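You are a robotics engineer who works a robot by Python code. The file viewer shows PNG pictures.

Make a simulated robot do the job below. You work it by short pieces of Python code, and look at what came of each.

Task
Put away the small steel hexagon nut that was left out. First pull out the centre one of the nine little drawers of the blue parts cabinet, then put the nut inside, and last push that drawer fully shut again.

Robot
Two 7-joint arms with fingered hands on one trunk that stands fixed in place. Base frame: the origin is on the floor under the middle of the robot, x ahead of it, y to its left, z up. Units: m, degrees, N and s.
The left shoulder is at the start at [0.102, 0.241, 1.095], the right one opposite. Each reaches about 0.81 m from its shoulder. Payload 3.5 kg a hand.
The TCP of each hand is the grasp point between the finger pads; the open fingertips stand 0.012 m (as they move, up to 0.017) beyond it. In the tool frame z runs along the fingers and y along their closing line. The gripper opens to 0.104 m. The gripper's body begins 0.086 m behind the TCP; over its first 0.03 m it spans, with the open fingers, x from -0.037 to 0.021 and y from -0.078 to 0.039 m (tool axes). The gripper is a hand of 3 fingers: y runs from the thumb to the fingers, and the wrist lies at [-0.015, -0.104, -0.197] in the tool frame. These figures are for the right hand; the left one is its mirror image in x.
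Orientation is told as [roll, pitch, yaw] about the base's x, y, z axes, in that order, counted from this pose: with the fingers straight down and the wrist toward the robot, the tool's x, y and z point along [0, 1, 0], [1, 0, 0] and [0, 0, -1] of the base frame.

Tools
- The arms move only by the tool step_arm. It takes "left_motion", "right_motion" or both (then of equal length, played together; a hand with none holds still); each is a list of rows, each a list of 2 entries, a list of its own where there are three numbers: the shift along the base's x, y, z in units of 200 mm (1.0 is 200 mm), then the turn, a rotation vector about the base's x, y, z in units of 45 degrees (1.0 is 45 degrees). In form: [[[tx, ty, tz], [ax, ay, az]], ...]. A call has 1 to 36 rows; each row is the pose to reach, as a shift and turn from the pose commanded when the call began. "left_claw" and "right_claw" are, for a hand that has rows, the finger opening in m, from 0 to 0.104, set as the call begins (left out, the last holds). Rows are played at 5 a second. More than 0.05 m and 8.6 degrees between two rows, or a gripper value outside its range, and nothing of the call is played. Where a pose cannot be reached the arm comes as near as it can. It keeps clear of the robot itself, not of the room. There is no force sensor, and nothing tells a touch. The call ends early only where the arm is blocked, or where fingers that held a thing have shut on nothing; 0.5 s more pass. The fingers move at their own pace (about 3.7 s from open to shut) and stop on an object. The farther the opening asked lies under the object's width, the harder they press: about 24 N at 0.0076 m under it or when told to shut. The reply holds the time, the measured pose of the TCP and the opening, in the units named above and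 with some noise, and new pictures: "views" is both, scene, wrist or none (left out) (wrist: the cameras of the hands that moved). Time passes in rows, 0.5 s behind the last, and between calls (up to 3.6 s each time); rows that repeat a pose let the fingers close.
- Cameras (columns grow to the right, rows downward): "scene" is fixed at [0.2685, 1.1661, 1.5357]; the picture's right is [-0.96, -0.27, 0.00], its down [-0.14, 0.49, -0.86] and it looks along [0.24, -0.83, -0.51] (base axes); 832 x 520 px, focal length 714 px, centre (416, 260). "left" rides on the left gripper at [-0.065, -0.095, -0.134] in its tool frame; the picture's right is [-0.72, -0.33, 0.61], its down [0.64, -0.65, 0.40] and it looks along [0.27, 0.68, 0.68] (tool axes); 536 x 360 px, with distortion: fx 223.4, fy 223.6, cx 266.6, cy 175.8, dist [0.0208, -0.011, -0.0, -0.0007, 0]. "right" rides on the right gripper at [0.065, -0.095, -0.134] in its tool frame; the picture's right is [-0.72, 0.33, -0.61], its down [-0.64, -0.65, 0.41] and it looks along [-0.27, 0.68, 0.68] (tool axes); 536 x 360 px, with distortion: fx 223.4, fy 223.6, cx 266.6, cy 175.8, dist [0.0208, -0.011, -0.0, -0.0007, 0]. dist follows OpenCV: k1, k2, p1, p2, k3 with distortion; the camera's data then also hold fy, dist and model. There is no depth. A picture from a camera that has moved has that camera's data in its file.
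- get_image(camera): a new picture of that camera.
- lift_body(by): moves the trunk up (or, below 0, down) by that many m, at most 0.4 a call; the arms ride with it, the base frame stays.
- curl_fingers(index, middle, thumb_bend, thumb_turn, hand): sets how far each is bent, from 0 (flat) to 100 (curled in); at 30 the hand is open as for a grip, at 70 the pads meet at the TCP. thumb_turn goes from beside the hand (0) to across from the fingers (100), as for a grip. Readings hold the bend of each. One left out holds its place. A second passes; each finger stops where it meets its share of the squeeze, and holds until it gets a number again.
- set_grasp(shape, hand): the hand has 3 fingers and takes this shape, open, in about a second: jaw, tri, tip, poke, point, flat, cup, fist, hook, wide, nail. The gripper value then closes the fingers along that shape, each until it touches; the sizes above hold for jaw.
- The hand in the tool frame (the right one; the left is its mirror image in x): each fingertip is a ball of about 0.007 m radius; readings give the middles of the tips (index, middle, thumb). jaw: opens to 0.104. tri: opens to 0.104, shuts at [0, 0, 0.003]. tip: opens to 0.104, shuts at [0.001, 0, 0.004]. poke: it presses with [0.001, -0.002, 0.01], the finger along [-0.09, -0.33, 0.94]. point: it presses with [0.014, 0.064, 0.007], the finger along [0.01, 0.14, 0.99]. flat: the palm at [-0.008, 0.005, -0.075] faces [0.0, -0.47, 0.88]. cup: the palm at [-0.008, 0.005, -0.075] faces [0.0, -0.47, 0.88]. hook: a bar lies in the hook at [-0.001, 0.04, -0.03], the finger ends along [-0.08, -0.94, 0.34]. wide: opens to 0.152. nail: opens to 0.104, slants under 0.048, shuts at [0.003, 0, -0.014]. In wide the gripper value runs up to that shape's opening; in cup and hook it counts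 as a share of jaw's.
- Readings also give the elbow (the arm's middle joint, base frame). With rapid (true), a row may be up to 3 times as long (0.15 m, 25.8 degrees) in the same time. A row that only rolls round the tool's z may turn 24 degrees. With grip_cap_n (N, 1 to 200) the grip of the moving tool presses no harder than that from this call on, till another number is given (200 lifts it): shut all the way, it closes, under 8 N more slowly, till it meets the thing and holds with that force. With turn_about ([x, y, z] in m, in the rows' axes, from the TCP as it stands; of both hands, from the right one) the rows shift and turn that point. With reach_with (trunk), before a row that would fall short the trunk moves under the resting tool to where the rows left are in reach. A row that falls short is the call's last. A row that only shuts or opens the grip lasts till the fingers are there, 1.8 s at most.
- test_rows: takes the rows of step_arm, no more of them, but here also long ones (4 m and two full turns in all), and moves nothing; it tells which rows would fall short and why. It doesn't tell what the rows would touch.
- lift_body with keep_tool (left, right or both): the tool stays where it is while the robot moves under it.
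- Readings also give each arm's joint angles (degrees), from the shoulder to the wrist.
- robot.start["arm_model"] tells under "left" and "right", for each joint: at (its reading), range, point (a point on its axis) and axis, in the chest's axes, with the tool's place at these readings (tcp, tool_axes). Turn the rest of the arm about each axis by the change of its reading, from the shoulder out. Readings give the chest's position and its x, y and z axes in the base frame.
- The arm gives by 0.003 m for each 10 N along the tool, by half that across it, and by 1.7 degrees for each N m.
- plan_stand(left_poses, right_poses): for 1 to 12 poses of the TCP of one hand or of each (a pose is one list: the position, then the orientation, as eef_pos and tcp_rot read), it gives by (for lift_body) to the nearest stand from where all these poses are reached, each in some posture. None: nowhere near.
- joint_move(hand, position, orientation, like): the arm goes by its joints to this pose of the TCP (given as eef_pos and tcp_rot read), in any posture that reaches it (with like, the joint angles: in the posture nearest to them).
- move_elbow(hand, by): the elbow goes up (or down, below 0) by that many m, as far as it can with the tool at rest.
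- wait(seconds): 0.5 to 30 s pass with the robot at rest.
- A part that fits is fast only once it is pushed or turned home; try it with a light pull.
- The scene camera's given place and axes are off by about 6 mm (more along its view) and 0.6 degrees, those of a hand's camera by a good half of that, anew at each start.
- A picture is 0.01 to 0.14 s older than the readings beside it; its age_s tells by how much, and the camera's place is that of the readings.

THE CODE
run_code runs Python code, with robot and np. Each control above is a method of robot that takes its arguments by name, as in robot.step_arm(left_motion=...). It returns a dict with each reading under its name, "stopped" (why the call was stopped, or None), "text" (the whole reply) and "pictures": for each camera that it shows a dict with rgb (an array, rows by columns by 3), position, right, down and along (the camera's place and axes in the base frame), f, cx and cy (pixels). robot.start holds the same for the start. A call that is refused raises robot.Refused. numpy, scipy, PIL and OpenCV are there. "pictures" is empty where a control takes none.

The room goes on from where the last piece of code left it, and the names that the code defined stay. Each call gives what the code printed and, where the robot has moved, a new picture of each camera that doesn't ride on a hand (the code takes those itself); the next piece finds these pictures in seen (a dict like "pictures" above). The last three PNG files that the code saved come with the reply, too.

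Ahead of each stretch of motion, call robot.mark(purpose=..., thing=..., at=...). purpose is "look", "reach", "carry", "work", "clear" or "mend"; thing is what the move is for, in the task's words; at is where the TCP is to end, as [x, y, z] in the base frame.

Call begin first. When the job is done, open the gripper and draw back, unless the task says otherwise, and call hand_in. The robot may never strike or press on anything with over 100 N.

Request:
begin()

```text
The code runs in /workdir/runs/start0.
clock: 0.0
left_eef_pos: [0.3732, 0.4277, 1.1015]
left_tcp_rot: [0.1, 0.1, -0.1]
left_grip_width: 0.1036
left_shape: jaw
left_bend: [30.0, 30.0, 30.0, 97.0]
left_fingertips: [[-0.0062, 0.0583, 0.0036], [0.0113, 0.0583, 0.0042], [-0.0005, -0.059, 0.002]]
left_joint angles: [4.6, 84.1, 61.5, 122.0, 94.9, -105.5, 27.9]
left_elbow: [0.1145, 0.5439, 1.0892]
right_eef_pos: [0.47, 0.0369, 1.1503]
right_tcp_rot: [0.0, 0.1, -0.1]
right_grip_width: 0.1037
right_shape: jaw
right_bend: [30.0, 30.0, 30.0, 97.0]
right_fingertips: [[0.0065, 0.0576, 0.0031], [-0.0112, 0.0594, 0.0042], [0.0, -0.0588, 0.0022]]
right_joint angles: [133.6, 5.6, -74.0, 90.5, -96.7, 105.4, -96.9]
right_elbow: [0.3593, -0.2416, 1.2536]
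trunk travel left (down, up): [-0.193, 0.561]
chest position: [0.0823, -0.0013, 1.0993]
chest axes: [[0.9735, -0.0002, -0.2288], [0.0002, 1.0, 0.0], [0.2288, 0.0, 0.9735]]
at 0 s; pictures: scene
```

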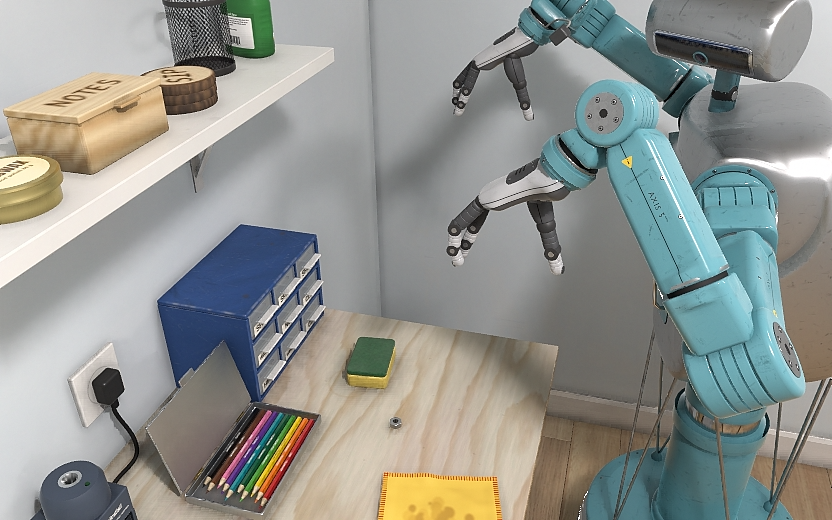

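```python
from PIL import Image
import cv2
print(robot.start.keys())
for k,v in robot.start.items():
    if k not in('pictures','text'): print(k,v)
P={}
for c in ['scene','left','right']:
    r=robot.get_image(camera=c)
    p=r['pictures'][c]; P[c]=p
    print(c,{k:v for k,v in p.items() if k!='rgb'})
    im=Image.fromarray(p['rgb']); 
    im.resize((im.width*2,im.height*2),Image.LANCZOS).save(c+'.png')
```

```text
dict_keys(['stopped', 'text', 'clock', 'left_eef_pos', 'left_tcp_rot', 'left_grip_width', 'left_shape', 'left_bend', 'left_fingertips', 'left_joint angles', 'left_elbow', 'right_eef_pos', 'right_tcp_rot', 'right_grip_width', 'right_shape', 'right_bend', 'right_fingertips', 'right_joint angles', 'right_elbow', 'trunk travel left (down, up)', 'chest position', 'chest axes', 'pictures', 'arm_model'])
stopped None
clock 0.0
left_eef_pos [0.3732, 0.4277, 1.1015]
left_tcp_rot [0.1, 0.1, -0.1]
left_grip_width 0.1036
left_shape jaw
left_bend [30.0, 30.0, 30.0, 97.0]
left_fingertips [[-0.0062, 0.0583, 0.0036], [0.0113, 0.0583, 0.0042], [-0.0005, -0.059, 0.002]]
left_joint angles [4.6, 84.1, 61.5, 122.0, 94.9, -105.5, 27.9]
left_elbow [0.1145, 0.5439, 1.0892]
right_eef_pos [0.47, 0.0369, 1.1503]
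right_tcp_rot [0.0, 0.1, -0.1]
right_grip_width 0.1037
right_shape jaw
right_bend [30.0, 30.0, 30.0, 97.0]
right_fingertips [[0.0065, 0.0576, 0.0031], [-0.0112, 0.0594, 0.0042], [0.0, -0.0588, 0.0022]]
right_joint angles [133.6, 5.6, -74.0, 90.5, -96.7, 105.4, -96.9]
right_elbow [0.3593, -0.2416, 1.2536]
trunk travel left (down, up) [-0.193, 0.561]
chest position [0.0823, -0.0013, 1.0993]
chest axes [[0.9735, -0.0002, -0.2288], [0.0002, 1.0, 0.0], [0.2288, 0.0, 0.9735]]
arm_model {'left': {'at': [4.61, 84.13, 61.46, 122.03, 94.91, -105.46, 27.89], 'range': [[-66.0, 170.0], [-23.0, 147.0], [-147.0, 147.0], [2.0, 144.0], [-164.0, 164.0], [-115.0, 115.0], [-172.0, 172.0]], 'point': [[0.02, 0.1735, 0.0], [0.02, 0.2405, 0.0], [0.0207, 0.3305, -0.0092], [0.0341, 0.5431, -0.0046], [0.0708, 0.5285, 0.0802], [0.1351, 0.443, 0.2364], [0.1774, 0.443, 0.2013]], 'axis': [[0.0, -1.0, 0.0], [0.9968, 0.0, 0.0803], [-0.0082, -0.9948, 0.102], [0.9138, -0.0489, -0.4031], [-0.3398, 0.4514, -0.8251], [-0.2997, -0.8835, -0.36], [-0.7686, 0.0001, 0.6397]], 'slides': [False, False, False, False, False, False, False], 'tcp': [0.2819, 0.4279, 0.0683], 'tool_axes': [[0.0005, 1.0, 0.0004], [0.9735, -0.0006, 0.2288], [0.2288, 0.0003, -0.9735]]}, 'right': {'at': [133.61, 5.63, -73.95, 90.45, -96.66, 105.37, -96.94], 'range': [[-66.0, 170.0], [-23.0, 147.0], [-147.0, 147.0], [2.0, 144.0], [-164.0, 164.0], [-115.0, 115.0], [-172.0, 172.0]], 'point': [[0.02, -0.1735, 0.0], [0.02, -0.2405, 0.0], [0.0852, -0.2494, 0.0621], [0.2338, -0.2426, 0.2146], [0.2431, -0.1599, 0.2576], [0.2188, 0.0212, 0.3067], [0.2611, 0.0212, 0.2715]], 'axis': [[0.0, -1.0, 0.0], [0.6897, 0.0, -0.7241], [0.7206, -0.0981, 0.6864], [-0.6825, -0.2751, 0.6772], [-0.1281, 0.9571, 0.2598], [-0.6356, 0.1218, -0.7623], [0.768, -0.0003, -0.6404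]], 'slides': [False, False, False, False, False, False, False], 'tcp': [0.3655, 0.0363, 0.1385], 'tool_axes': [[0.0009, 1.0, 0.0006], [0.9737, -0.001, 0.228], [0.228, 0.0004, -0.9737]]}}
scene {'position': array([0.2685, 1.1661, 1.5357]), 'right': array([-0.9618, -0.2737,  0.    ]), 'down': array([-0.1401,  0.4922, -0.8591]), 'along': array([ 0.2352, -0.8263, -0.5117]), 'f': 714.3, 'cx': 416.0, 'cy': 260.0, 'age_s': 0.078}
left {'position': array([0.2766, 0.3635, 1.2345]), 'right': array([-0.3272, -0.7179, -0.6144]), 'down': array([-0.6522,  0.6421, -0.4029]), 'along': array([ 0.6838,  0.2688, -0.6784]), 'f': 223.4, 'cx': 266.6, 'cy': 175.8, 'fy': 223.6, 'dist': array([ 0.0208, -0.011 , -0.    , -0.0007,  0.    ]), 'model': 'radial', 'age_s': 0.015}
right {'position': array([0.3747, 0.101 , 1.2852]), 'right': array([ 0.3264, -0.7204,  0.6119]), 'down': array([-0.6537, -0.6397, -0.4043]), 'along': array([ 0.6827, -0.268 , -0.6798]), 'f': 223.4, 'cx': 266.6, 'cy': 175.8, 'fy': 223.6, 'dist': array([ 0.0208, -0.011 , -0.    , -0.0007,  0.    ]), 'model': 'radial', 'age_s': 0.025}
at 0 s; pictures: scene.png, left.png, right.png
```

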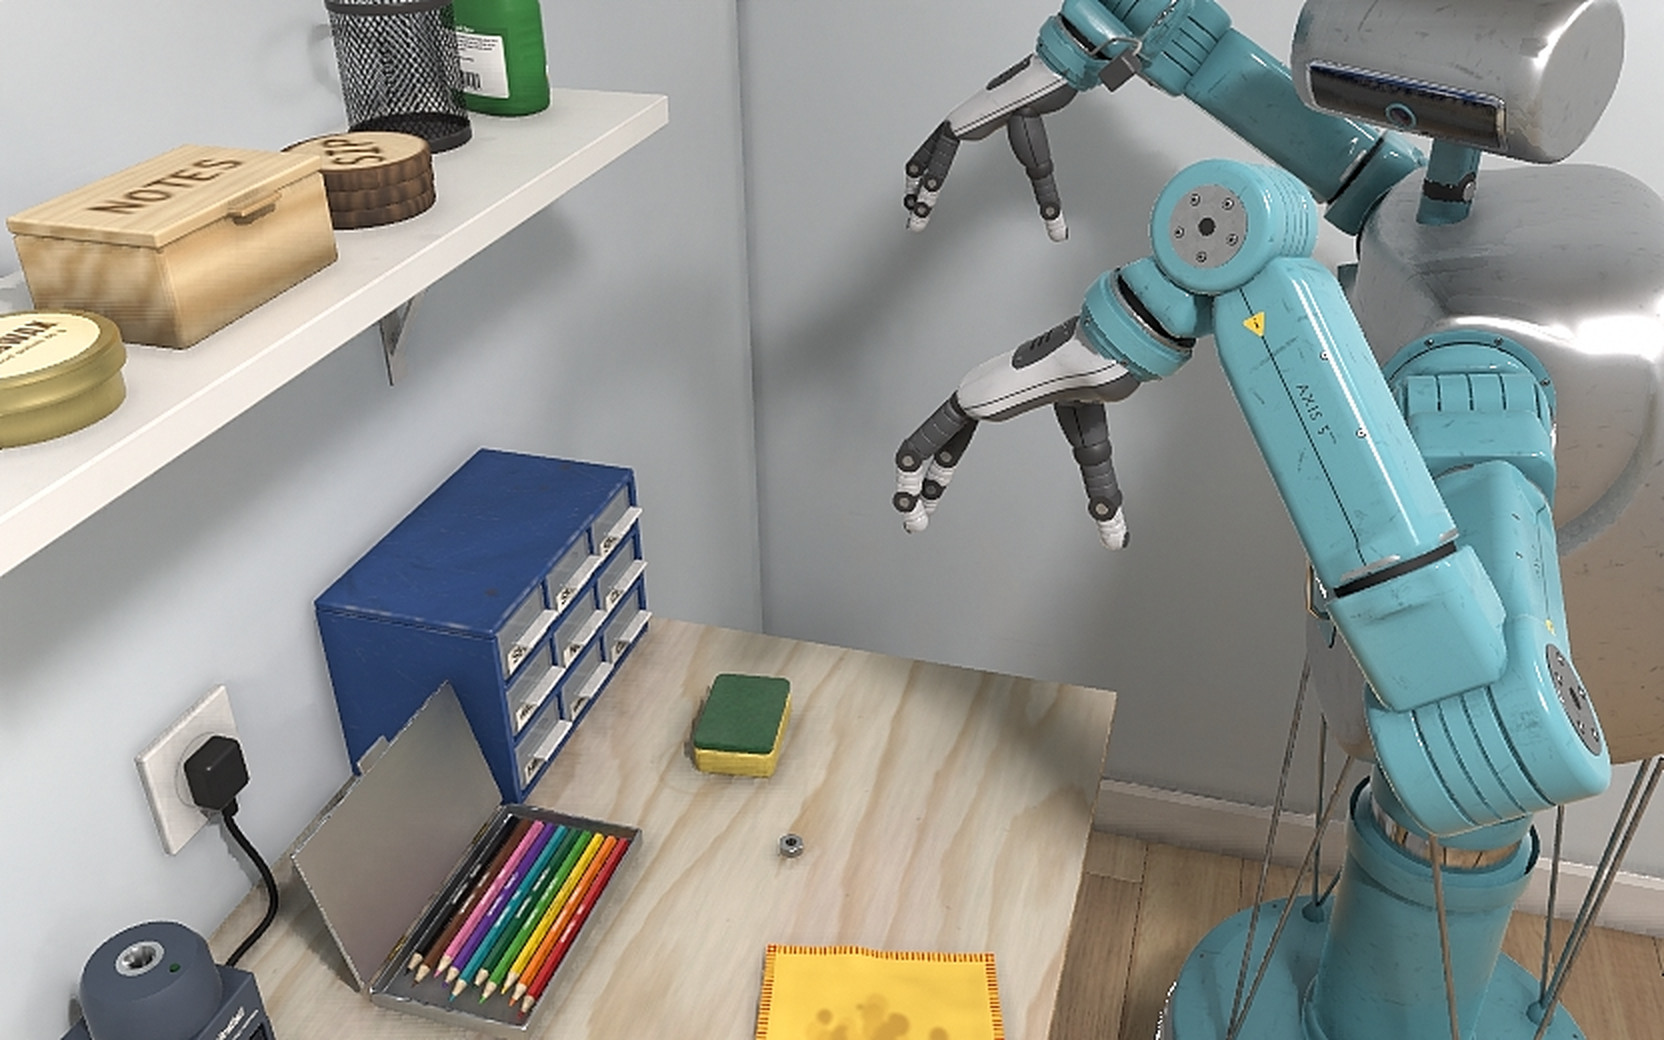

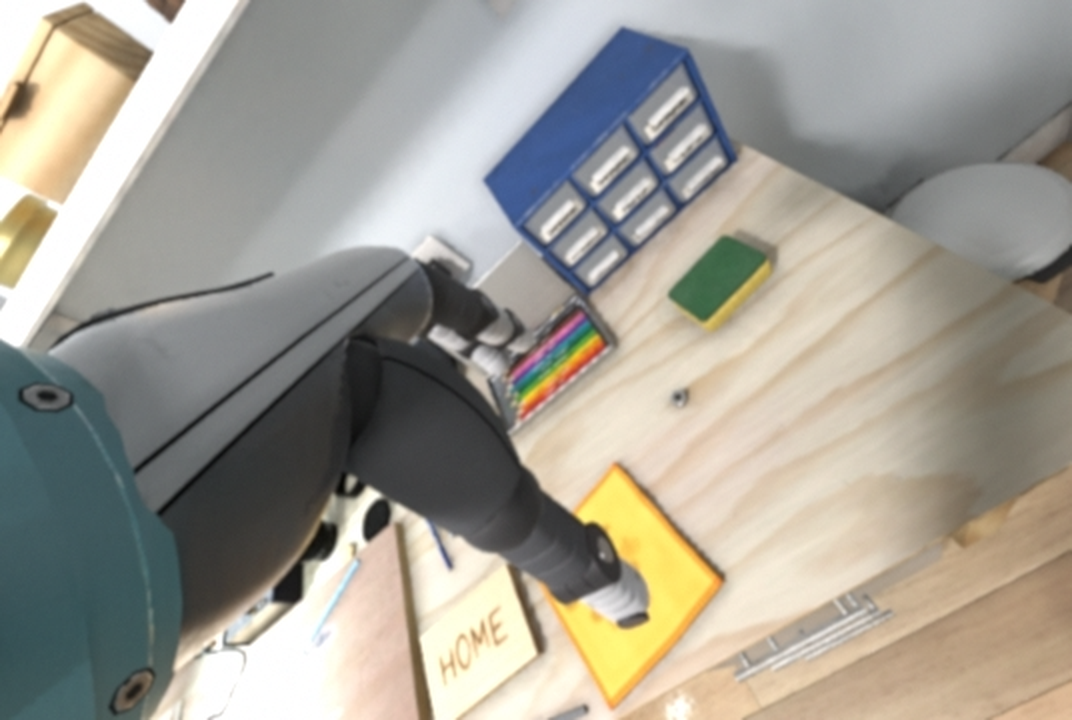

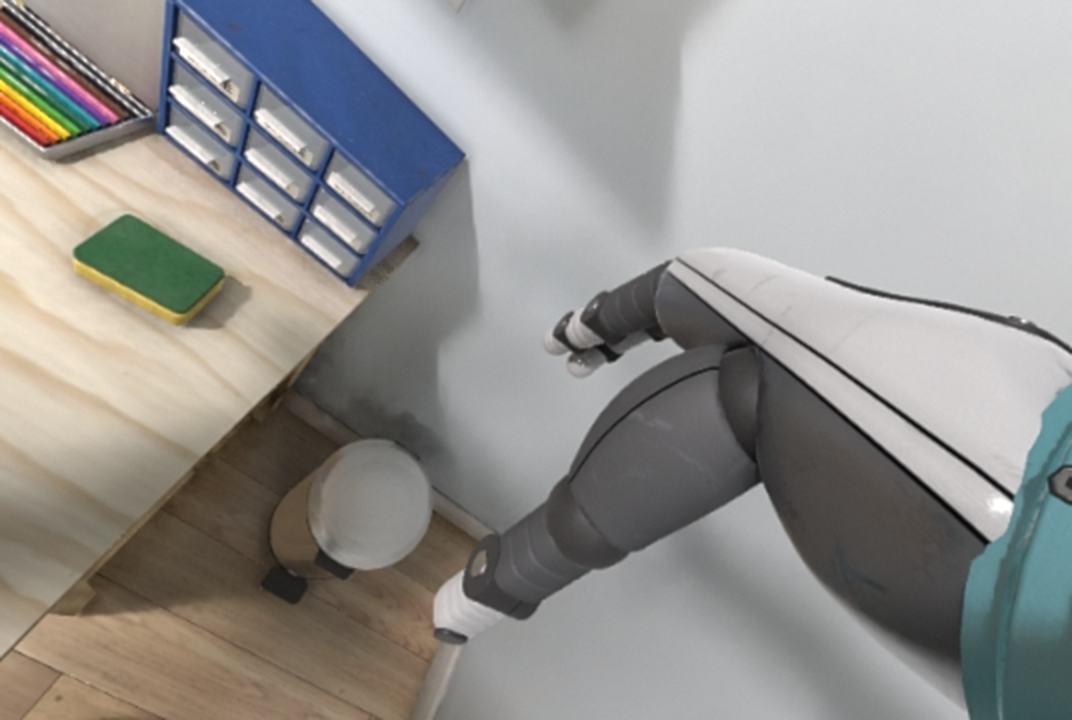

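```python
from PIL import ImageDraw
from scipy.spatial.transform import Rotation as Rot
np.set_printoptions(precision=4,suppress=True)
def grab(c,n=6):
    ims=[];pos=[];ax=[]
    for i in range(n):
        p=robot.get_image(camera=c)['pictures'][c]
        ims.append(p['rgb'].astype(float));pos.append(p['position']);ax.append([p['right'],p['down'],p['along']])
    p=dict(p);p['rgb']=np.clip(np.mean(ims,0)+.5,0,255).astype(np.uint8)
    p['position']=np.mean(pos,0); U,S,Vt=np.linalg.svd(np.mean(ax,0)); A=U@Vt
    p['right'],p['down'],p['along']=A
    return p
def KD(p):
    return np.array([[p['f'],0,p['cx']],[0,p.get('fy',p['f']),p['cy']],[0,0,1.]]),np.array(p.get('dist',np.zeros(5)),float)
def RM(p): return np.array([p['right'],p['down'],p['along']],float)
def ray(p,uv):
    K,D=KD(p); n=cv2.undistortPoints(np.array([[uv]],float),K,D)[0,0]
    d=RM(p).T@np.array([n[0],n[1],1]); return np.array(p['position']),d/np.linalg.norm(d)
def proj(p,X):
    X=np.atleast_2d(X).astype(float);K,D=KD(p)
    Xc=(X-p['position'])@RM(p).T
    return cv2.projectPoints(Xc,np.zeros(3),np.zeros(3),K,D)[0][:,0]
def tri(obs):
    A=np.zeros((3,3));b=np.zeros(3)
    for p,uv in obs:
        o,d=ray(p,uv);M=np.eye(3)-np.outer(d,d);A+=M;b+=M@o
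    X=np.linalg.solve(A,b)
    return X,[np.round(proj(p,X)[0]-uv,1) for p,uv in obs]
def onz(p,uv,z):
    o,d=ray(p,uv);return o+d*(z-o[2])/d[2]
def crop(p,box,s,name,pts=None,grid=10,lines=None):
    x0,y0,x1,y1=box
    im=Image.fromarray(p['rgb']).crop(box).resize(((x1-x0)*s,(y1-y0)*s),Image.BICUBIC)
    d=ImageDraw.Draw(im)
    T=lambda u,v:((u-x0+.5)*s,(v-y0+.5)*s)
    if grid:
        for x in range(-(-x0//grid)*grid,x1,grid):
            X=T(x,0)[0];d.line([(X,0),(X,8)],fill='red');d.text((X+2,8),str(x),fill='red')
            for y in range(-(-y0//grid)*grid,y1,grid):
                Y=T(0,y)[1]; d.ellipse([X-1,Y-1,X+1,Y+1],fill='red')
        for y in range(-(-y0//grid)*grid,y1,grid):
            Y=T(0,y)[1];d.line([(0,Y),(8,Y)],fill='red');d.text((10,Y-4),str(y),fill='red')
    if pts is not None:
        for u,v in pts:
            X,Y=T(u,v);d.line([(X-5,Y),(X+5,Y)],fill='lime');d.line([(X,Y-5),(X,Y+5)],fill='lime')
    if lines is not None:
        for L in lines:
            d.line([T(*q) for q in L],fill='lime')
    im.save(name)
P0={c:grab(c,8) for c in ['scene','left','right']}
crop(P0['scene'],(220,215,350,415),6,'a.png')
crop(P0['left'],(235,5,385,160),7,'b.png')
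crop(P0['right'],(65,0,245,155),7,'c.png')
```

```text
at 0 s; pictures: a.png, b.png, c.png
```

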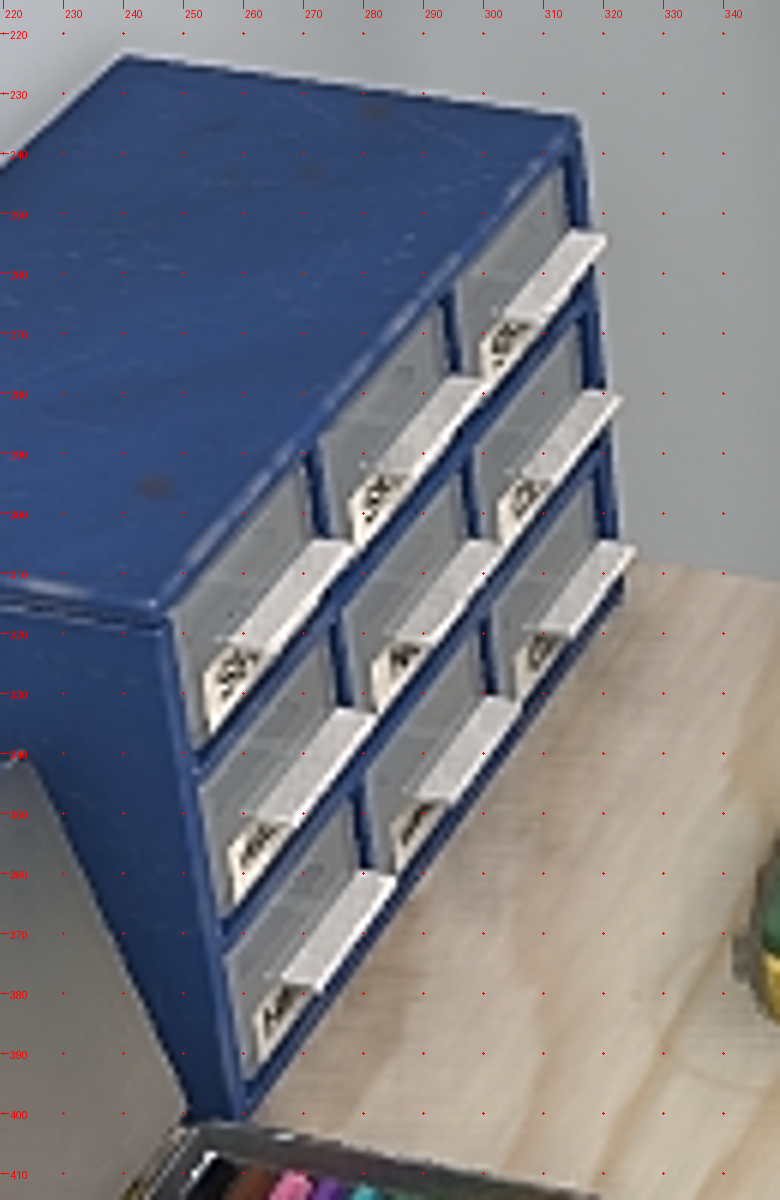

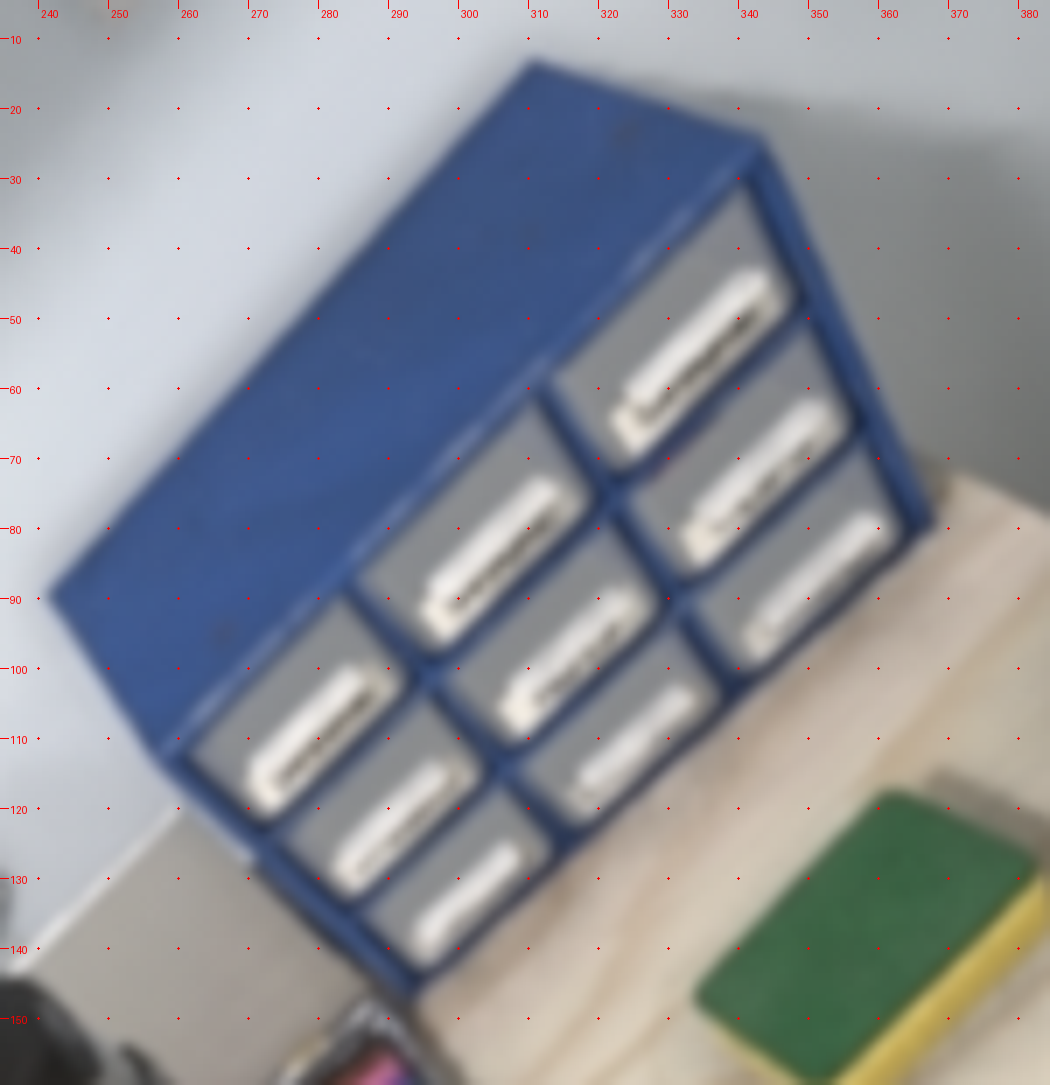

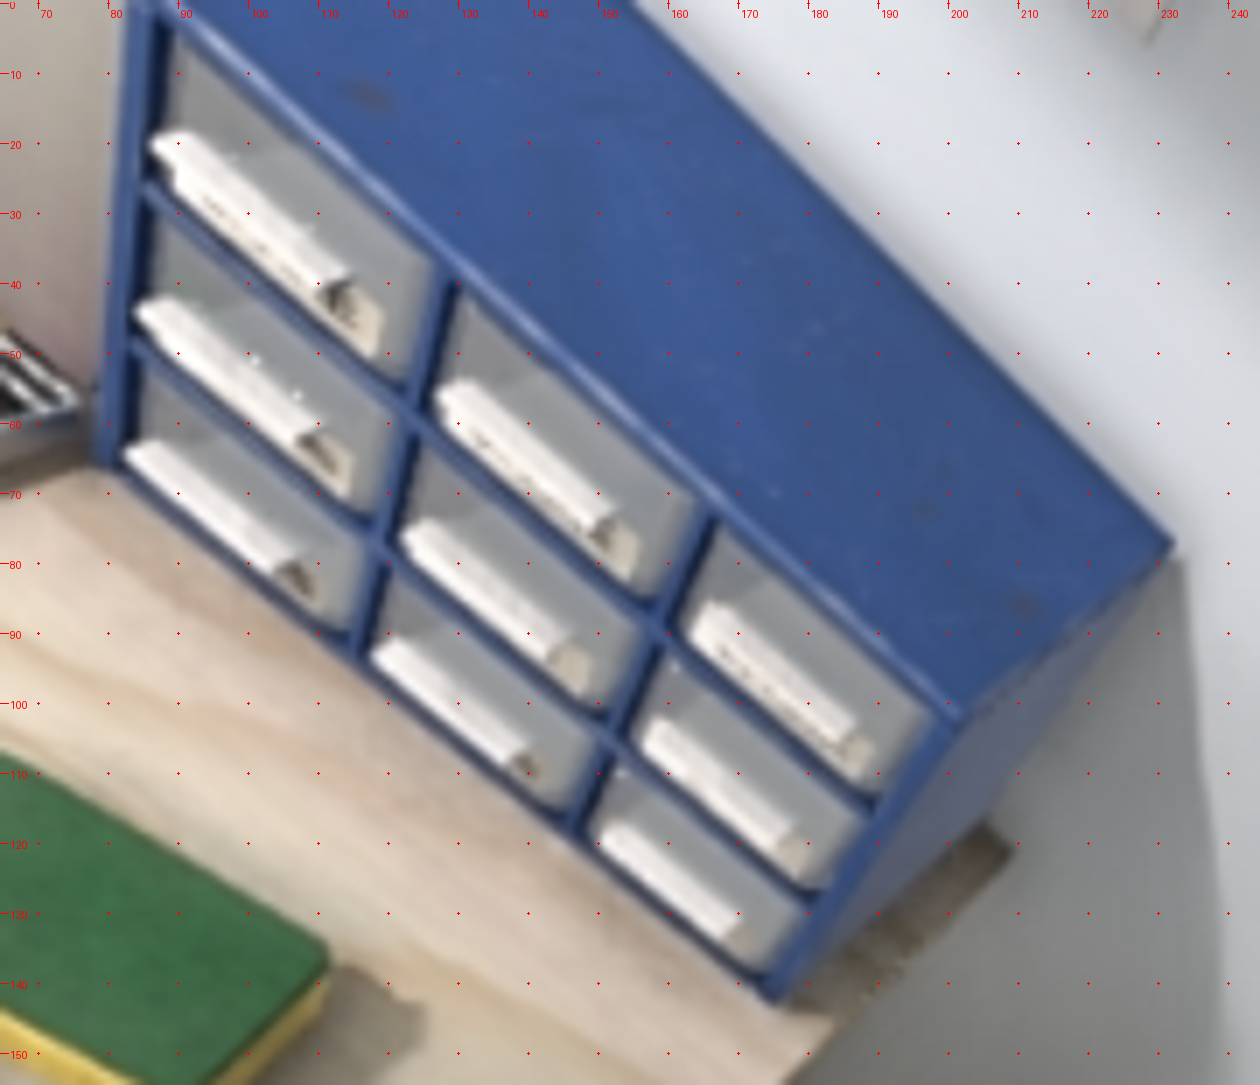

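```python
S,L,R=P0['scene'],P0['left'],P0['right']
F={
'top front right':[(S,(316,233.7)),(L,(343.5,24)),(R,(201.8,102))],
'top back right':[(S,(240,223.3)),(L,(310.5,12.8)),(R,(232.5,77))],
'top front left':[(S,(246.5,315.5)),(L,(256.5,112.5))],
'top back left':[(S,(157.5,300.5)),(L,(241,89.5))],
'bot front right':[(S,(323.5,314.5)),(L,(368,79)),(R,(175,143))],
'bot front left':[(S,(259.5,401.5)),(L,(293.5,147.5)),(R,(78,66))],
'x TL':[(S,(275,314)),(L,(295.5,100.5)),(R,(123,58.5))],
'x TR':[(S,(296.5,285)),(L,(321.7,75.5)),(R,(158.5,89))],
'x BL':[(S,(278.3,342)),(L,(306,114.3)),(R,(118.7,77.3))],
'x BR':[(S,(299.5,313)),(L,(331.5,90.3)),(R,(152,105))],
'tab outer right':[(S,(302.5,304.6)),(R,(142.8,93.5))],
'tab outer left':[(S,(291.5,321.7)),(R,(121.7,76))],
'tab inner right':[(S,(297,304.2)),(R,(146,90.7))],
'tab inner left':[(S,(285.7,320.8)),(R,(126.5,73.5))],
'nut':[(S,(395.2,422.2)),(L,(339.7,198.3))],
'spot1':[(S,(245,295.5)),(L,(266.5,95)),(R,(117.3,13.3))],
'spot2':[(S,(282,233)),(L,(324,23.5)),(R,(211,86))],
}
for k,o in F.items(): print(k,*tri(o))
crop(S,(375,402,415,442),20,'a.png',grid=5)
crop(L,(320,178,360,218),20,'b.png',grid=5)
crop(S,(265,285,315,345),18,'c.png',grid=5)
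```

```text
top front right [0.737  0.1731 0.9505] [array([-3.8, -3.7]), array([ 2.2, -0.4]), array([-3.4,  1. ])]
top back right [0.8809 0.1733 0.9509] [array([-3.3, -4. ]), array([ 1.9, -0.4]), array([-3. ,  0.6])]
top front left [0.7326 0.4275 0.9508] [array([-1.7, -3.7]), array([1.1, 2.3])]
top back left [0.8755 0.4292 0.9503] [array([-1.1, -3. ]), array([0.8, 1.7])]
bot front right [0.7385 0.1724 0.7831] [array([-5.2, -4.8]), array([2.2, 1.4]), array([-2.7,  1.1])]
bot front left [0.7366 0.4261 0.7854] [array([-3.5, -2.7]), array([1.3, 0.6]), array([-2.2,  0.1])]
x TL [0.7401 0.3403 0.8939] [array([-3.9, -3.8]), array([1.8, 0.8]), array([-2.8,  0.3])]
x TR [0.7397 0.2585 0.8952] [array([-3.6, -2.4]), array([ 2.1, -0.5]), array([-3. ,  0.1])]
x BL [0.7407 0.3413 0.8392] [array([-4.3, -3.5]), array([1.9, 0.6]), array([-2.9,  0.3])]
x BR [0.7406 0.2581 0.8398] [array([-4.1, -3.2]), array([2.1, 0.3]), array([-2.8,  0.4])]
tab outer right [0.723  0.2734 0.8686] [array([-2.6, -2.4]), array([-2.1,  1.8])]
tab outer left [0.7214 0.322  0.8683] [array([-3.1, -2.8]), array([-2.5,  2.1])]
tab inner right [0.7329 0.2746 0.8693] [array([-3. , -2.9]), array([-2.4,  2.1])]
tab inner left [0.7326 0.3218 0.869 ] [array([-3.6, -3.4]), array([-3. ,  2.5])]
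nut [0.5199 0.4125 0.7855] [array([-3. , -2.4]), array([1.4, 2.4])]
spot1 [0.7617 0.3819 0.9508] [array([-3.4, -3.6]), array([1.1, 0.2]), array([-3.1,  1. ])]
spot2 [0.7944 0.1864 0.9513] [array([-3.7, -4.2]), array([ 2. , -0.1]), array([-3.3,  1. ])]
at 0 s; pictures: a.png, b.png, c.png
```

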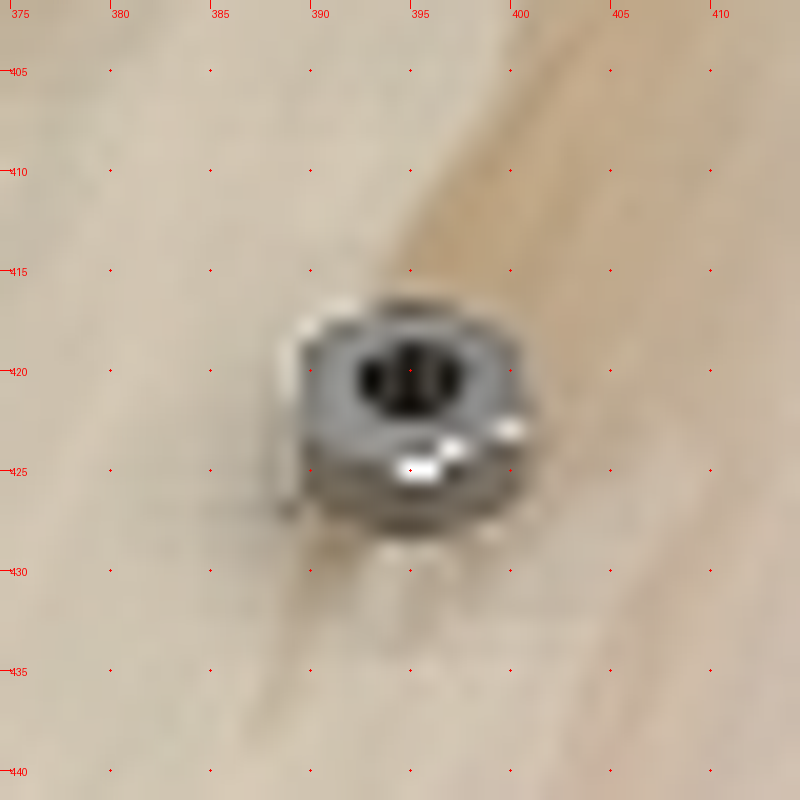

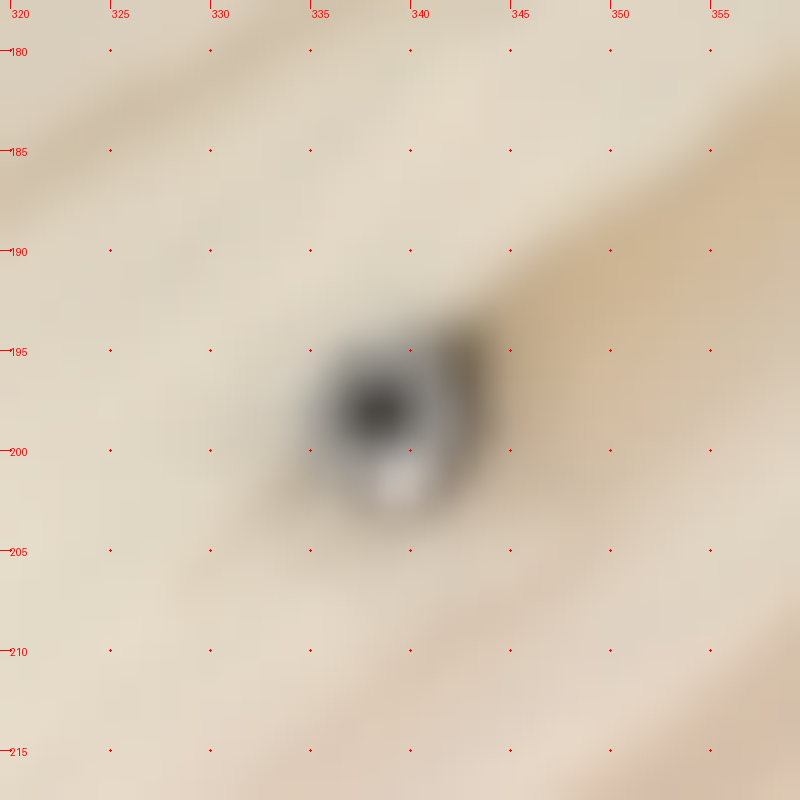

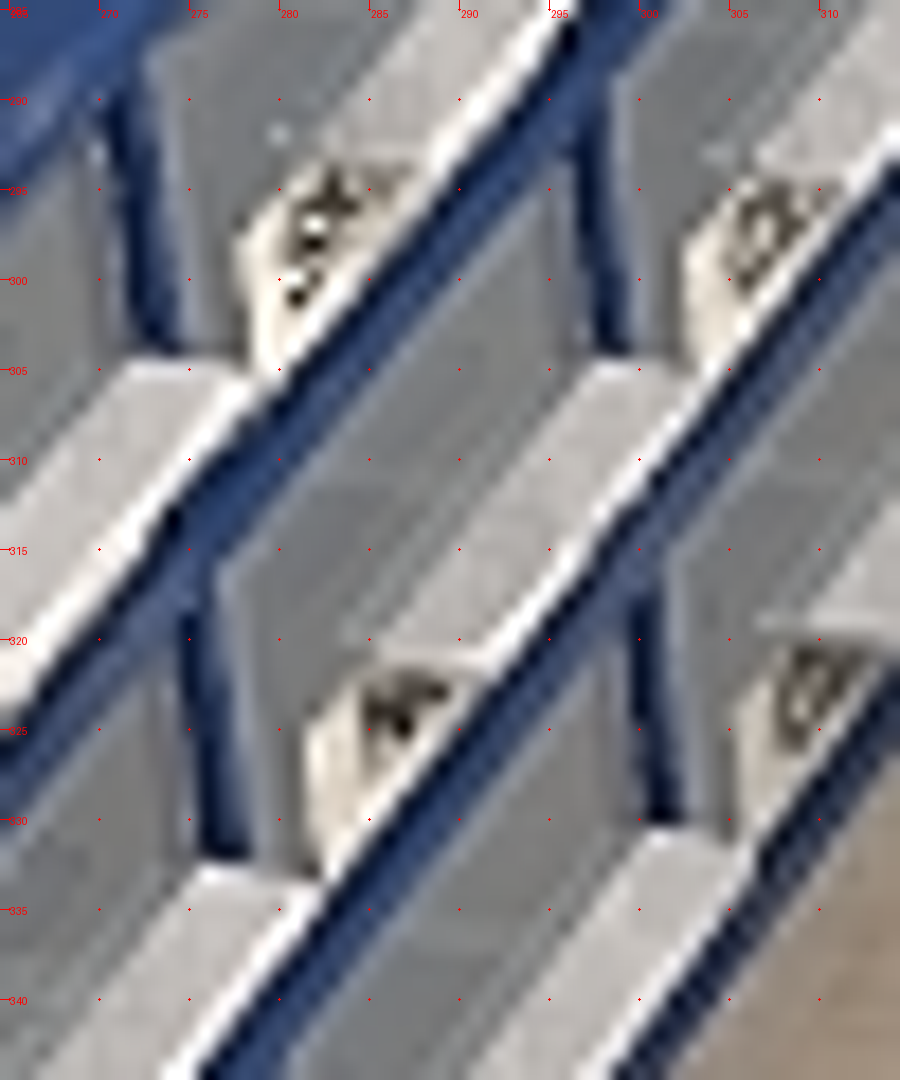

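```python
R0=np.array([[0,1,0],[1,0,0],[0,0,-1.]]).T
def Rtool(rpy): return Rot.from_euler('xyz',rpy,degrees=True).as_matrix()@R0
def rpy_of(Rm): return Rot.from_matrix(Rm@R0.T).as_euler('xyz',degrees=True)
def tips(r,h='left'): return np.array(r[h+'_eef_pos'])+np.array(r[h+'_fingertips'])@Rtool(r[h+'_tcp_rot']).T
st=robot.start
def circ(p,X,rad=0.007):
    d=X-p['position'];d/=np.linalg.norm(d);a=np.cross(d,[0,0.3,1]);a/=np.linalg.norm(a);b=np.cross(d,a)
    t=np.linspace(0,2*np.pi,25)
    return proj(p,X+rad*(np.outer(np.cos(t),a)+np.outer(np.sin(t),b)))
crop(S,(435,70,665,290),5,'a.png',lines=[circ(S,X) for X in tips(st)])
crop(S,(440,0,600,130),7,'b.png',lines=[circ(S,X) for X in tips(st,'right')])
crop(L,(190,120,350,330),6,'c.png',lines=[circ(L,X) for X in tips(st)])
r=robot.get_image(camera='left');print(r.keys()); print(r['text'])
```

```text
dict_keys(['stopped', 'text', 'taken', 'pictures'])
taken
at 0 s; pictures: a.png, b.png, c.png
```

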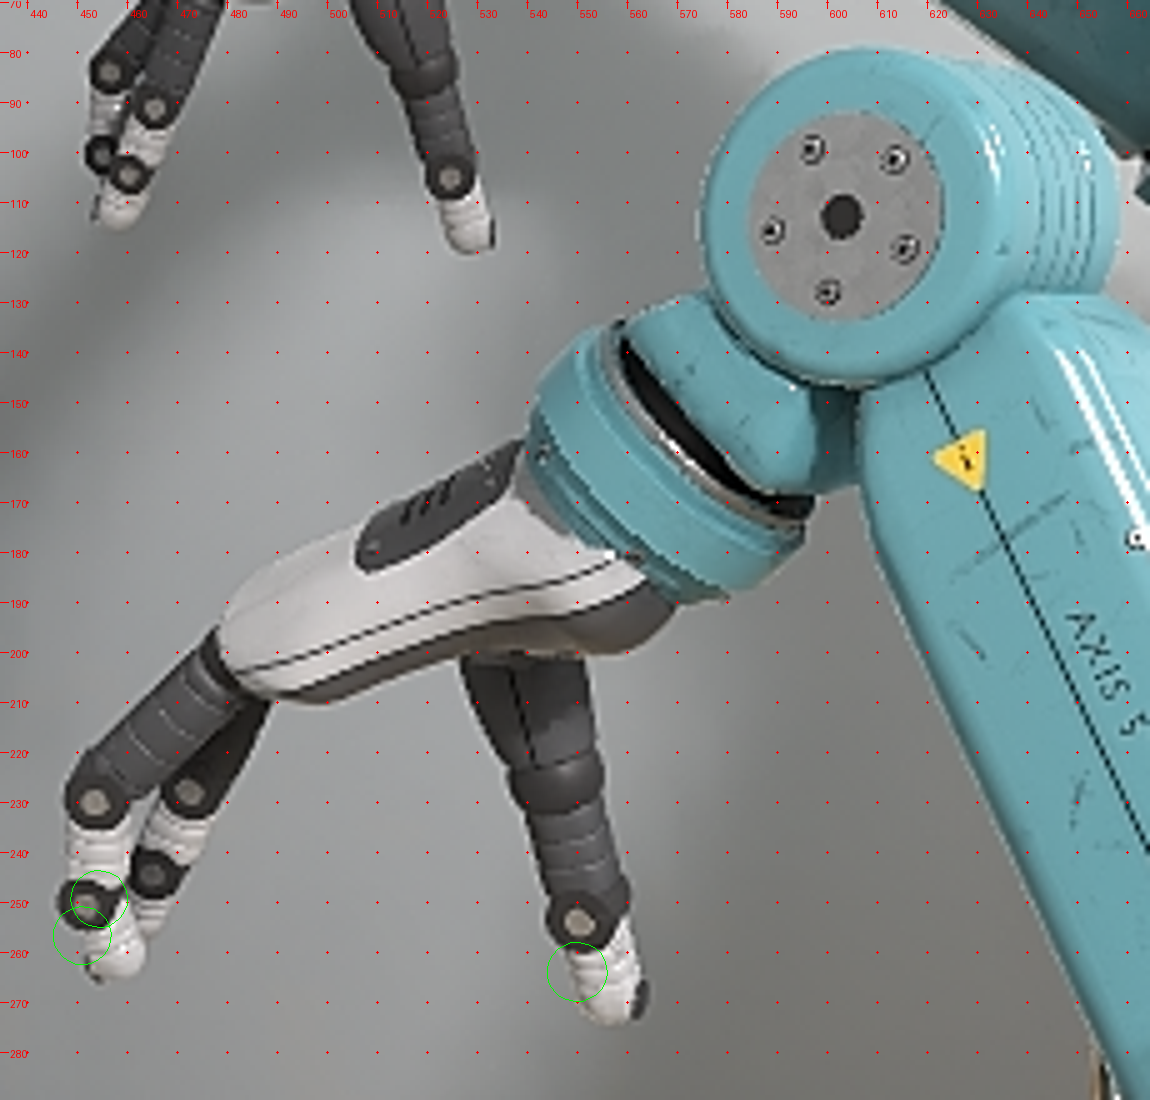

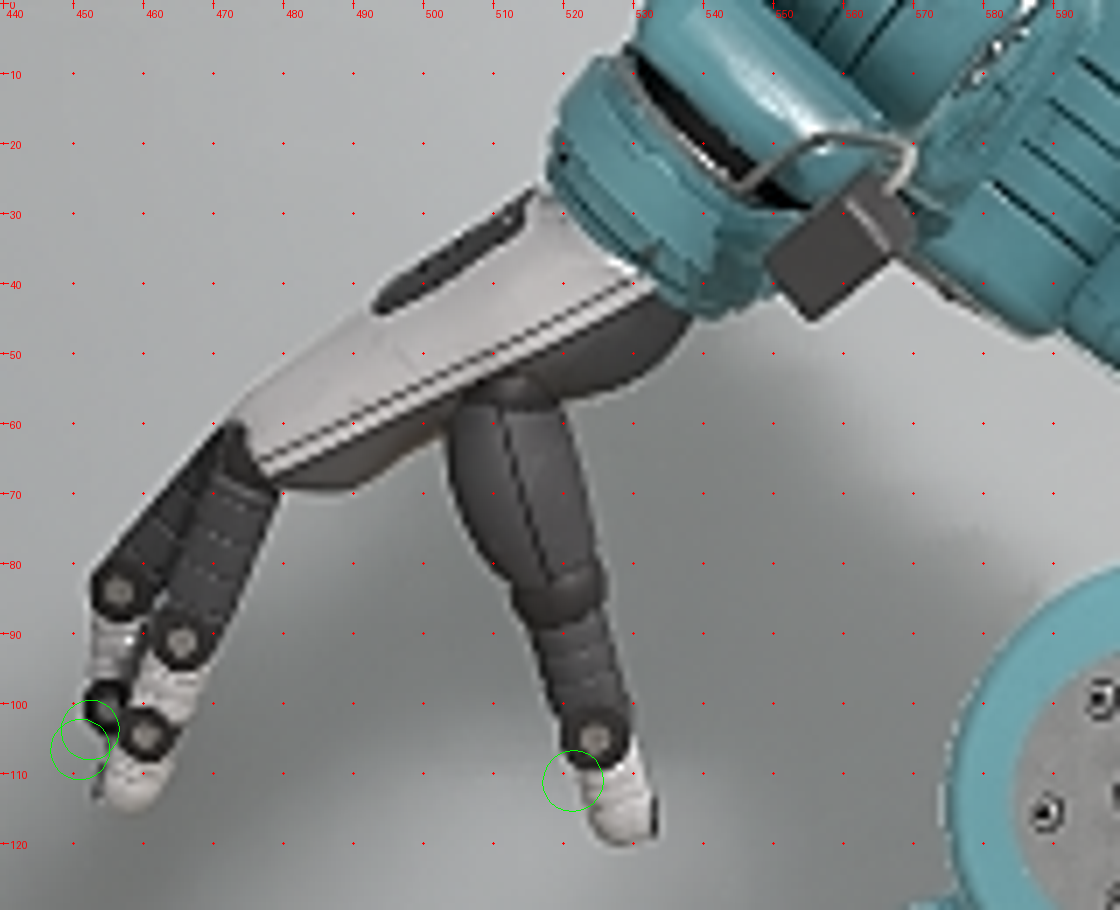

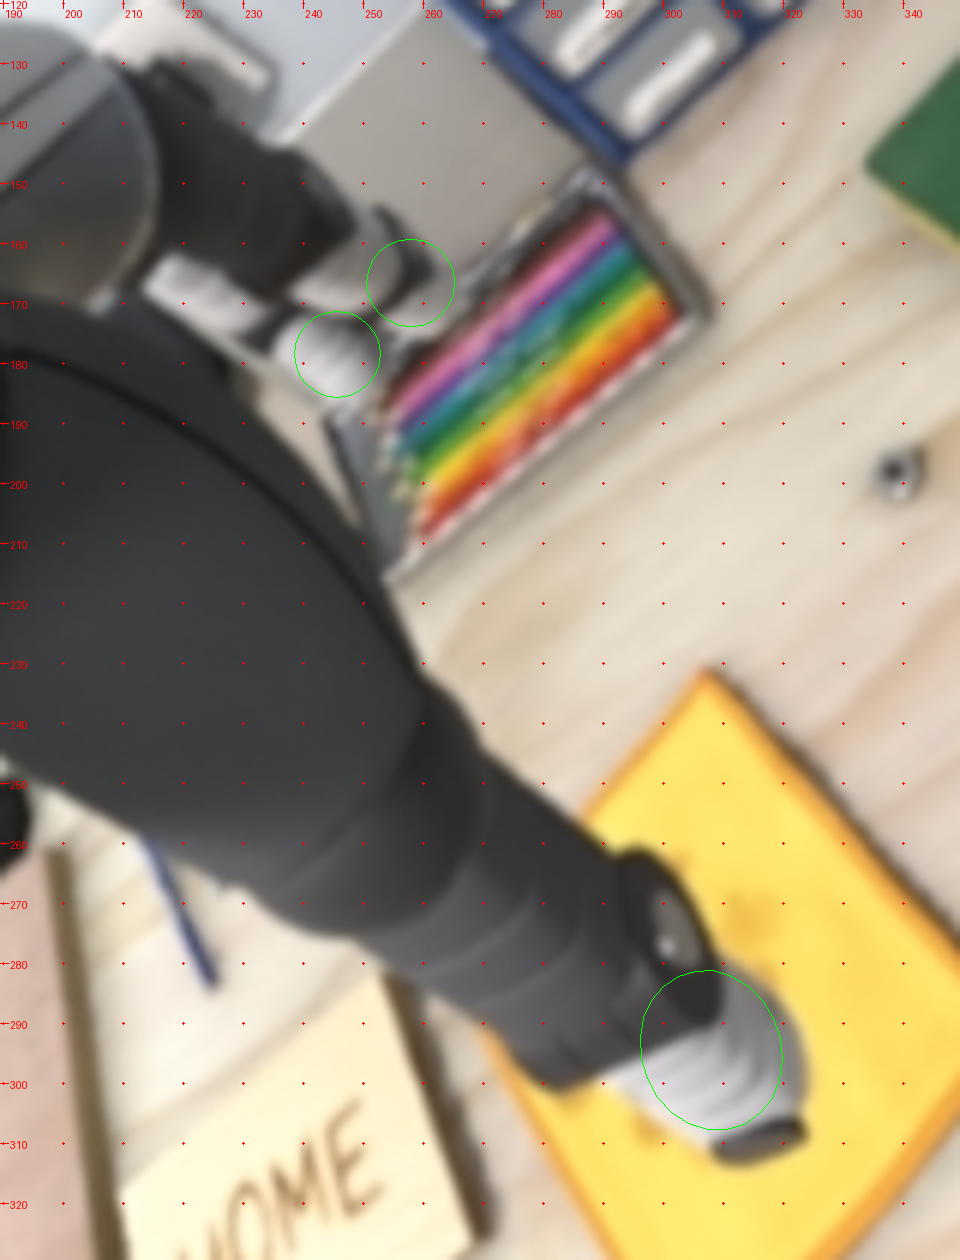

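```python
from scipy.optimize import least_squares
S['n']='scene';L['n']='left';R['n']='right'
CI={'scene':0,'left':1,'right':2}
def corr(p,c):
    d=c[CI[p['n']]]; q=dict(p); A=RM(p)
    q['position']=p['position']+A.T@d[:3]
    q['right'],q['down'],q['along']=Rot.from_rotvec(d[3:]).as_matrix()@A
    return q
nomL=np.array([[-0.0062,0.0586,0.0033],[0.0112,0.0588,0.0042],[0,-0.0593,0.002]])
tl=np.array(st['left_eef_pos'])+nomL@Rtool(st['left_tcp_rot']).T
tr=np.array(st['right_eef_pos'])+(nomL*[-1,1,1])@Rtool(st['right_tcp_rot']).T
KN=[(S,tl[2],(557,268.3),1),(S,tl[1],(457.5,260),1),(S,tr[2],(528.3,115.7),1),(S,tr[0],(458.5,111),1),
    (L,tl[2],(309.5,297.3),2),(L,tl[1],(244,178.5),1.5),(R,tr[2],(229,303),3),(R,tr[1],(290,181),2)]
F['nut']=[(S,(395.1,420.5)),(L,(338.4,198))]
def BA(F,KN):
    keys=list(F); X0=np.array([tri(F[k])[0] for k in keys])
    sig=np.array([[.004,.004,.006]+[np.radians(.4)]*3]+[[.002,.002,.003]+[np.radians(.22)]*3]*2)
    def res(x):
        c=x[:18].reshape(3,6);X=x[18:].reshape(-1,3);r=[(c/sig).ravel()];cache={}
        def C(p):
            if id(p) not in cache: cache[id(p)]=corr(p,c)
            return cache[id(p)]
        for k,Xk in zip(keys,X):
            for p,uv in F[k]: r.append((proj(C(p),Xk)[0]-uv)/0.6)
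        for p,Xk,uv,s in KN: r.append((proj(C(p),Xk)[0]-uv)/s)
        return np.concatenate(r)
    s=least_squares(res,np.r_[np.zeros(18),X0.ravel()],x_scale=0.003,loss='soft_l1',f_scale=2)
    c=s.x[:18].reshape(3,6);X=dict(zip(keys,s.x[18:].reshape(-1,3)))
    sd=np.sqrt(np.diag(np.linalg.inv(s.jac.T@s.jac)))[18:].reshape(-1,3)
    print(c[:,:3]*1000,np.degrees(c[:,3:]))
    for k,e in zip(keys,sd): print(k,X[k],np.round(e*1000,1),[np.round(proj(corr(p,c),X[k])[0]-uv,1).tolist() for p,uv in F[k]])
    print([np.round(proj(corr(p,c),Xk)[0]-uv,1).tolist() for p,Xk,uv,s in KN])
    return c,X
cal,X=BA(F,KN)
Sc,Lc,Rc=[corr(p,cal) for p in (S,L,R)]
print('sponge',tri([(Sc,(359,337)),(Lc,(362,117.5)),(Rc,(112,136))]),tri([(Sc,(386,377)),(Lc,(351,161)),(Rc,(36,125))]))
zt=0.78
for n,uv in {'table corner':(557,345),'table edge':(526,519),'tin fr':(320,424),'cloth':(384,473),'cloth2':(497,477)}.items(): print(n,onz(Sc,uv,zt))
def ony(p,uv,y):
    o,d=ray(p,uv);return o+d*(y-o[1])/d[1]
def onx(p,uv,x):
    o,d=ray(p,uv);return o+d*(x-o[0])/d[0]
for n,uv,dy in [('thumb IP',(550.5,254),.008),('thumb MCP',(546,225),-.003),('thumb base',(539,200),-.006),('mid DIP',(451.5,250.5),.019),('mid PIP',(453,230),.022),('mid MCP',(483,200),.016),('idx PIP',(472.5,228),-.002),('idx DIP',(465.5,244.5),0)]:
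    print(n,(ony(Sc,uv,0.4277+dy)-st['left_eef_pos'])@R0)
```

```text
[[ 0.3994  0.3962 -3.4464]
 [-0.2743 -0.4894  0.2801]
 [-2.6571 -1.2414  2.9079]] [[-0.3357  0.6098  0.071 ]
 [-0.042  -0.17   -0.0276]
 [ 0.0279  0.0965 -0.1523]]
top front right [0.7451 0.1724 0.9492] [2.2 1.7 2. ] [[-0.0, 0.1], [-0.2, -0.4], [-0.2, 0.2]]
top back right [0.8921 0.1721 0.9485] [3.  2.  2.3] [[-0.0, 0.1], [-0.0, -0.2], [-0.1, 0.0]]
top front left [0.7444 0.426  0.9478] [2.3 1.8 2.2] [[-0.2, -0.4], [0.3, 0.6]]
top back left [0.8909 0.4273 0.947 ] [3.1 2.1 2.5] [[-0.0, -0.1], [0.1, 0.1]]
bot front right [0.7451 0.1719 0.7816] [2.6 2.1 3.2] [[-0.6, -1.2], [0.2, 1.1], [-0.3, 0.6]]
bot front left [0.743  0.4268 0.7847] [2.5 1.8 2.7] [[0.4, 0.3], [-0.2, -0.1], [0.4, -0.4]]
x TL [0.7471 0.3407 0.8926] [2.2 1.6 2.2] [[0.0, -0.1], [0.1, 0.5], [0.2, -0.1]]
x TR [0.7472 0.2583 0.8943] [2.3 1.7 2.4] [[0.3, 1.0], [0.1, -1.0], [0.1, -0.6]]
x BL [0.7474 0.3414 0.8379] [2.3 1.7 2.4] [[-0.1, -0.1], [0.3, 0.0], [-0.1, -0.1]]
x BR [0.7476 0.258  0.8388] [2.3 1.7 2.5] [[0.1, 0.2], [0.2, -0.2], [0.0, -0.2]]
tab outer right [0.7306 0.2755 0.8703] [2.2 1.8 2.4] [[0.4, 0.4], [0.5, -0.5]]
tab outer left [0.7287 0.324  0.8697] [2.2 1.7 2.3] [[0.0, 0.0], [0.0, -0.0]]
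tab inner right [0.7406 0.2767 0.8706] [2.2 1.7 2.3] [[0.1, 0.1], [0.1, -0.1]]
tab inner left [0.7398 0.3238 0.87  ] [2.3 1.8 2.4] [[-0.4, -0.4], [-0.6, 0.6]]
nut [0.5268 0.4118 0.7887] [1.7 1.7 2.6] [[-0.0, -0.0], [0.0, 0.0]]
spot1 [0.7691 0.3829 0.9498] [2.2 1.6 2. ] [[0.1, 0.0], [-0.6, -0.2], [-0.1, 0.3]]
spot2 [0.8035 0.1856 0.9495] [2.5 1.8 2.1] [[-0.1, -0.2], [-0.1, -0.0], [-0.3, 0.3]]
[[0.1, -0.1], [0.2, 0.5], [0.7, -0.2], [-0.7, 0.1], [-2.0, -0.9], [1.2, 0.3], [-1.3, -1.1], [-0.3, -0.2]]
sponge (array([0.6396, 0.2589, 0.8107]), [array([0.3, 0.2]), array([-0.4, -0.2]), array([0. , 0.2])]) (array([0.5671, 0.3414, 0.8089]), [array([-1.7, -1.1]), array([-0.2,  0.2]), array([-1.4,  1.4])])
table corner [0.3172 0.1463 0.78  ]
table edge [0.3114 0.5289 0.78  ]
tin fr [0.6361 0.4417 0.78  ]
cloth [0.5126 0.5063 0.78  ]
cloth2 [0.3607 0.4697 0.78  ]
thumb IP [ 0.008  -0.0505 -0.0205]
thumb MCP [-0.003  -0.0411 -0.0516]
thumb base [-0.006  -0.0302 -0.0807]
mid DIP [ 0.019  0.065 -0.013]
mid PIP [ 0.022   0.0631 -0.0425]
mid MCP [ 0.016   0.0304 -0.0828]
idx PIP [-0.002   0.0449 -0.0356]
idx DIP [-0.      0.0523 -0.013 ]
at 0 s; pictures: none, as the robot has not moved
```

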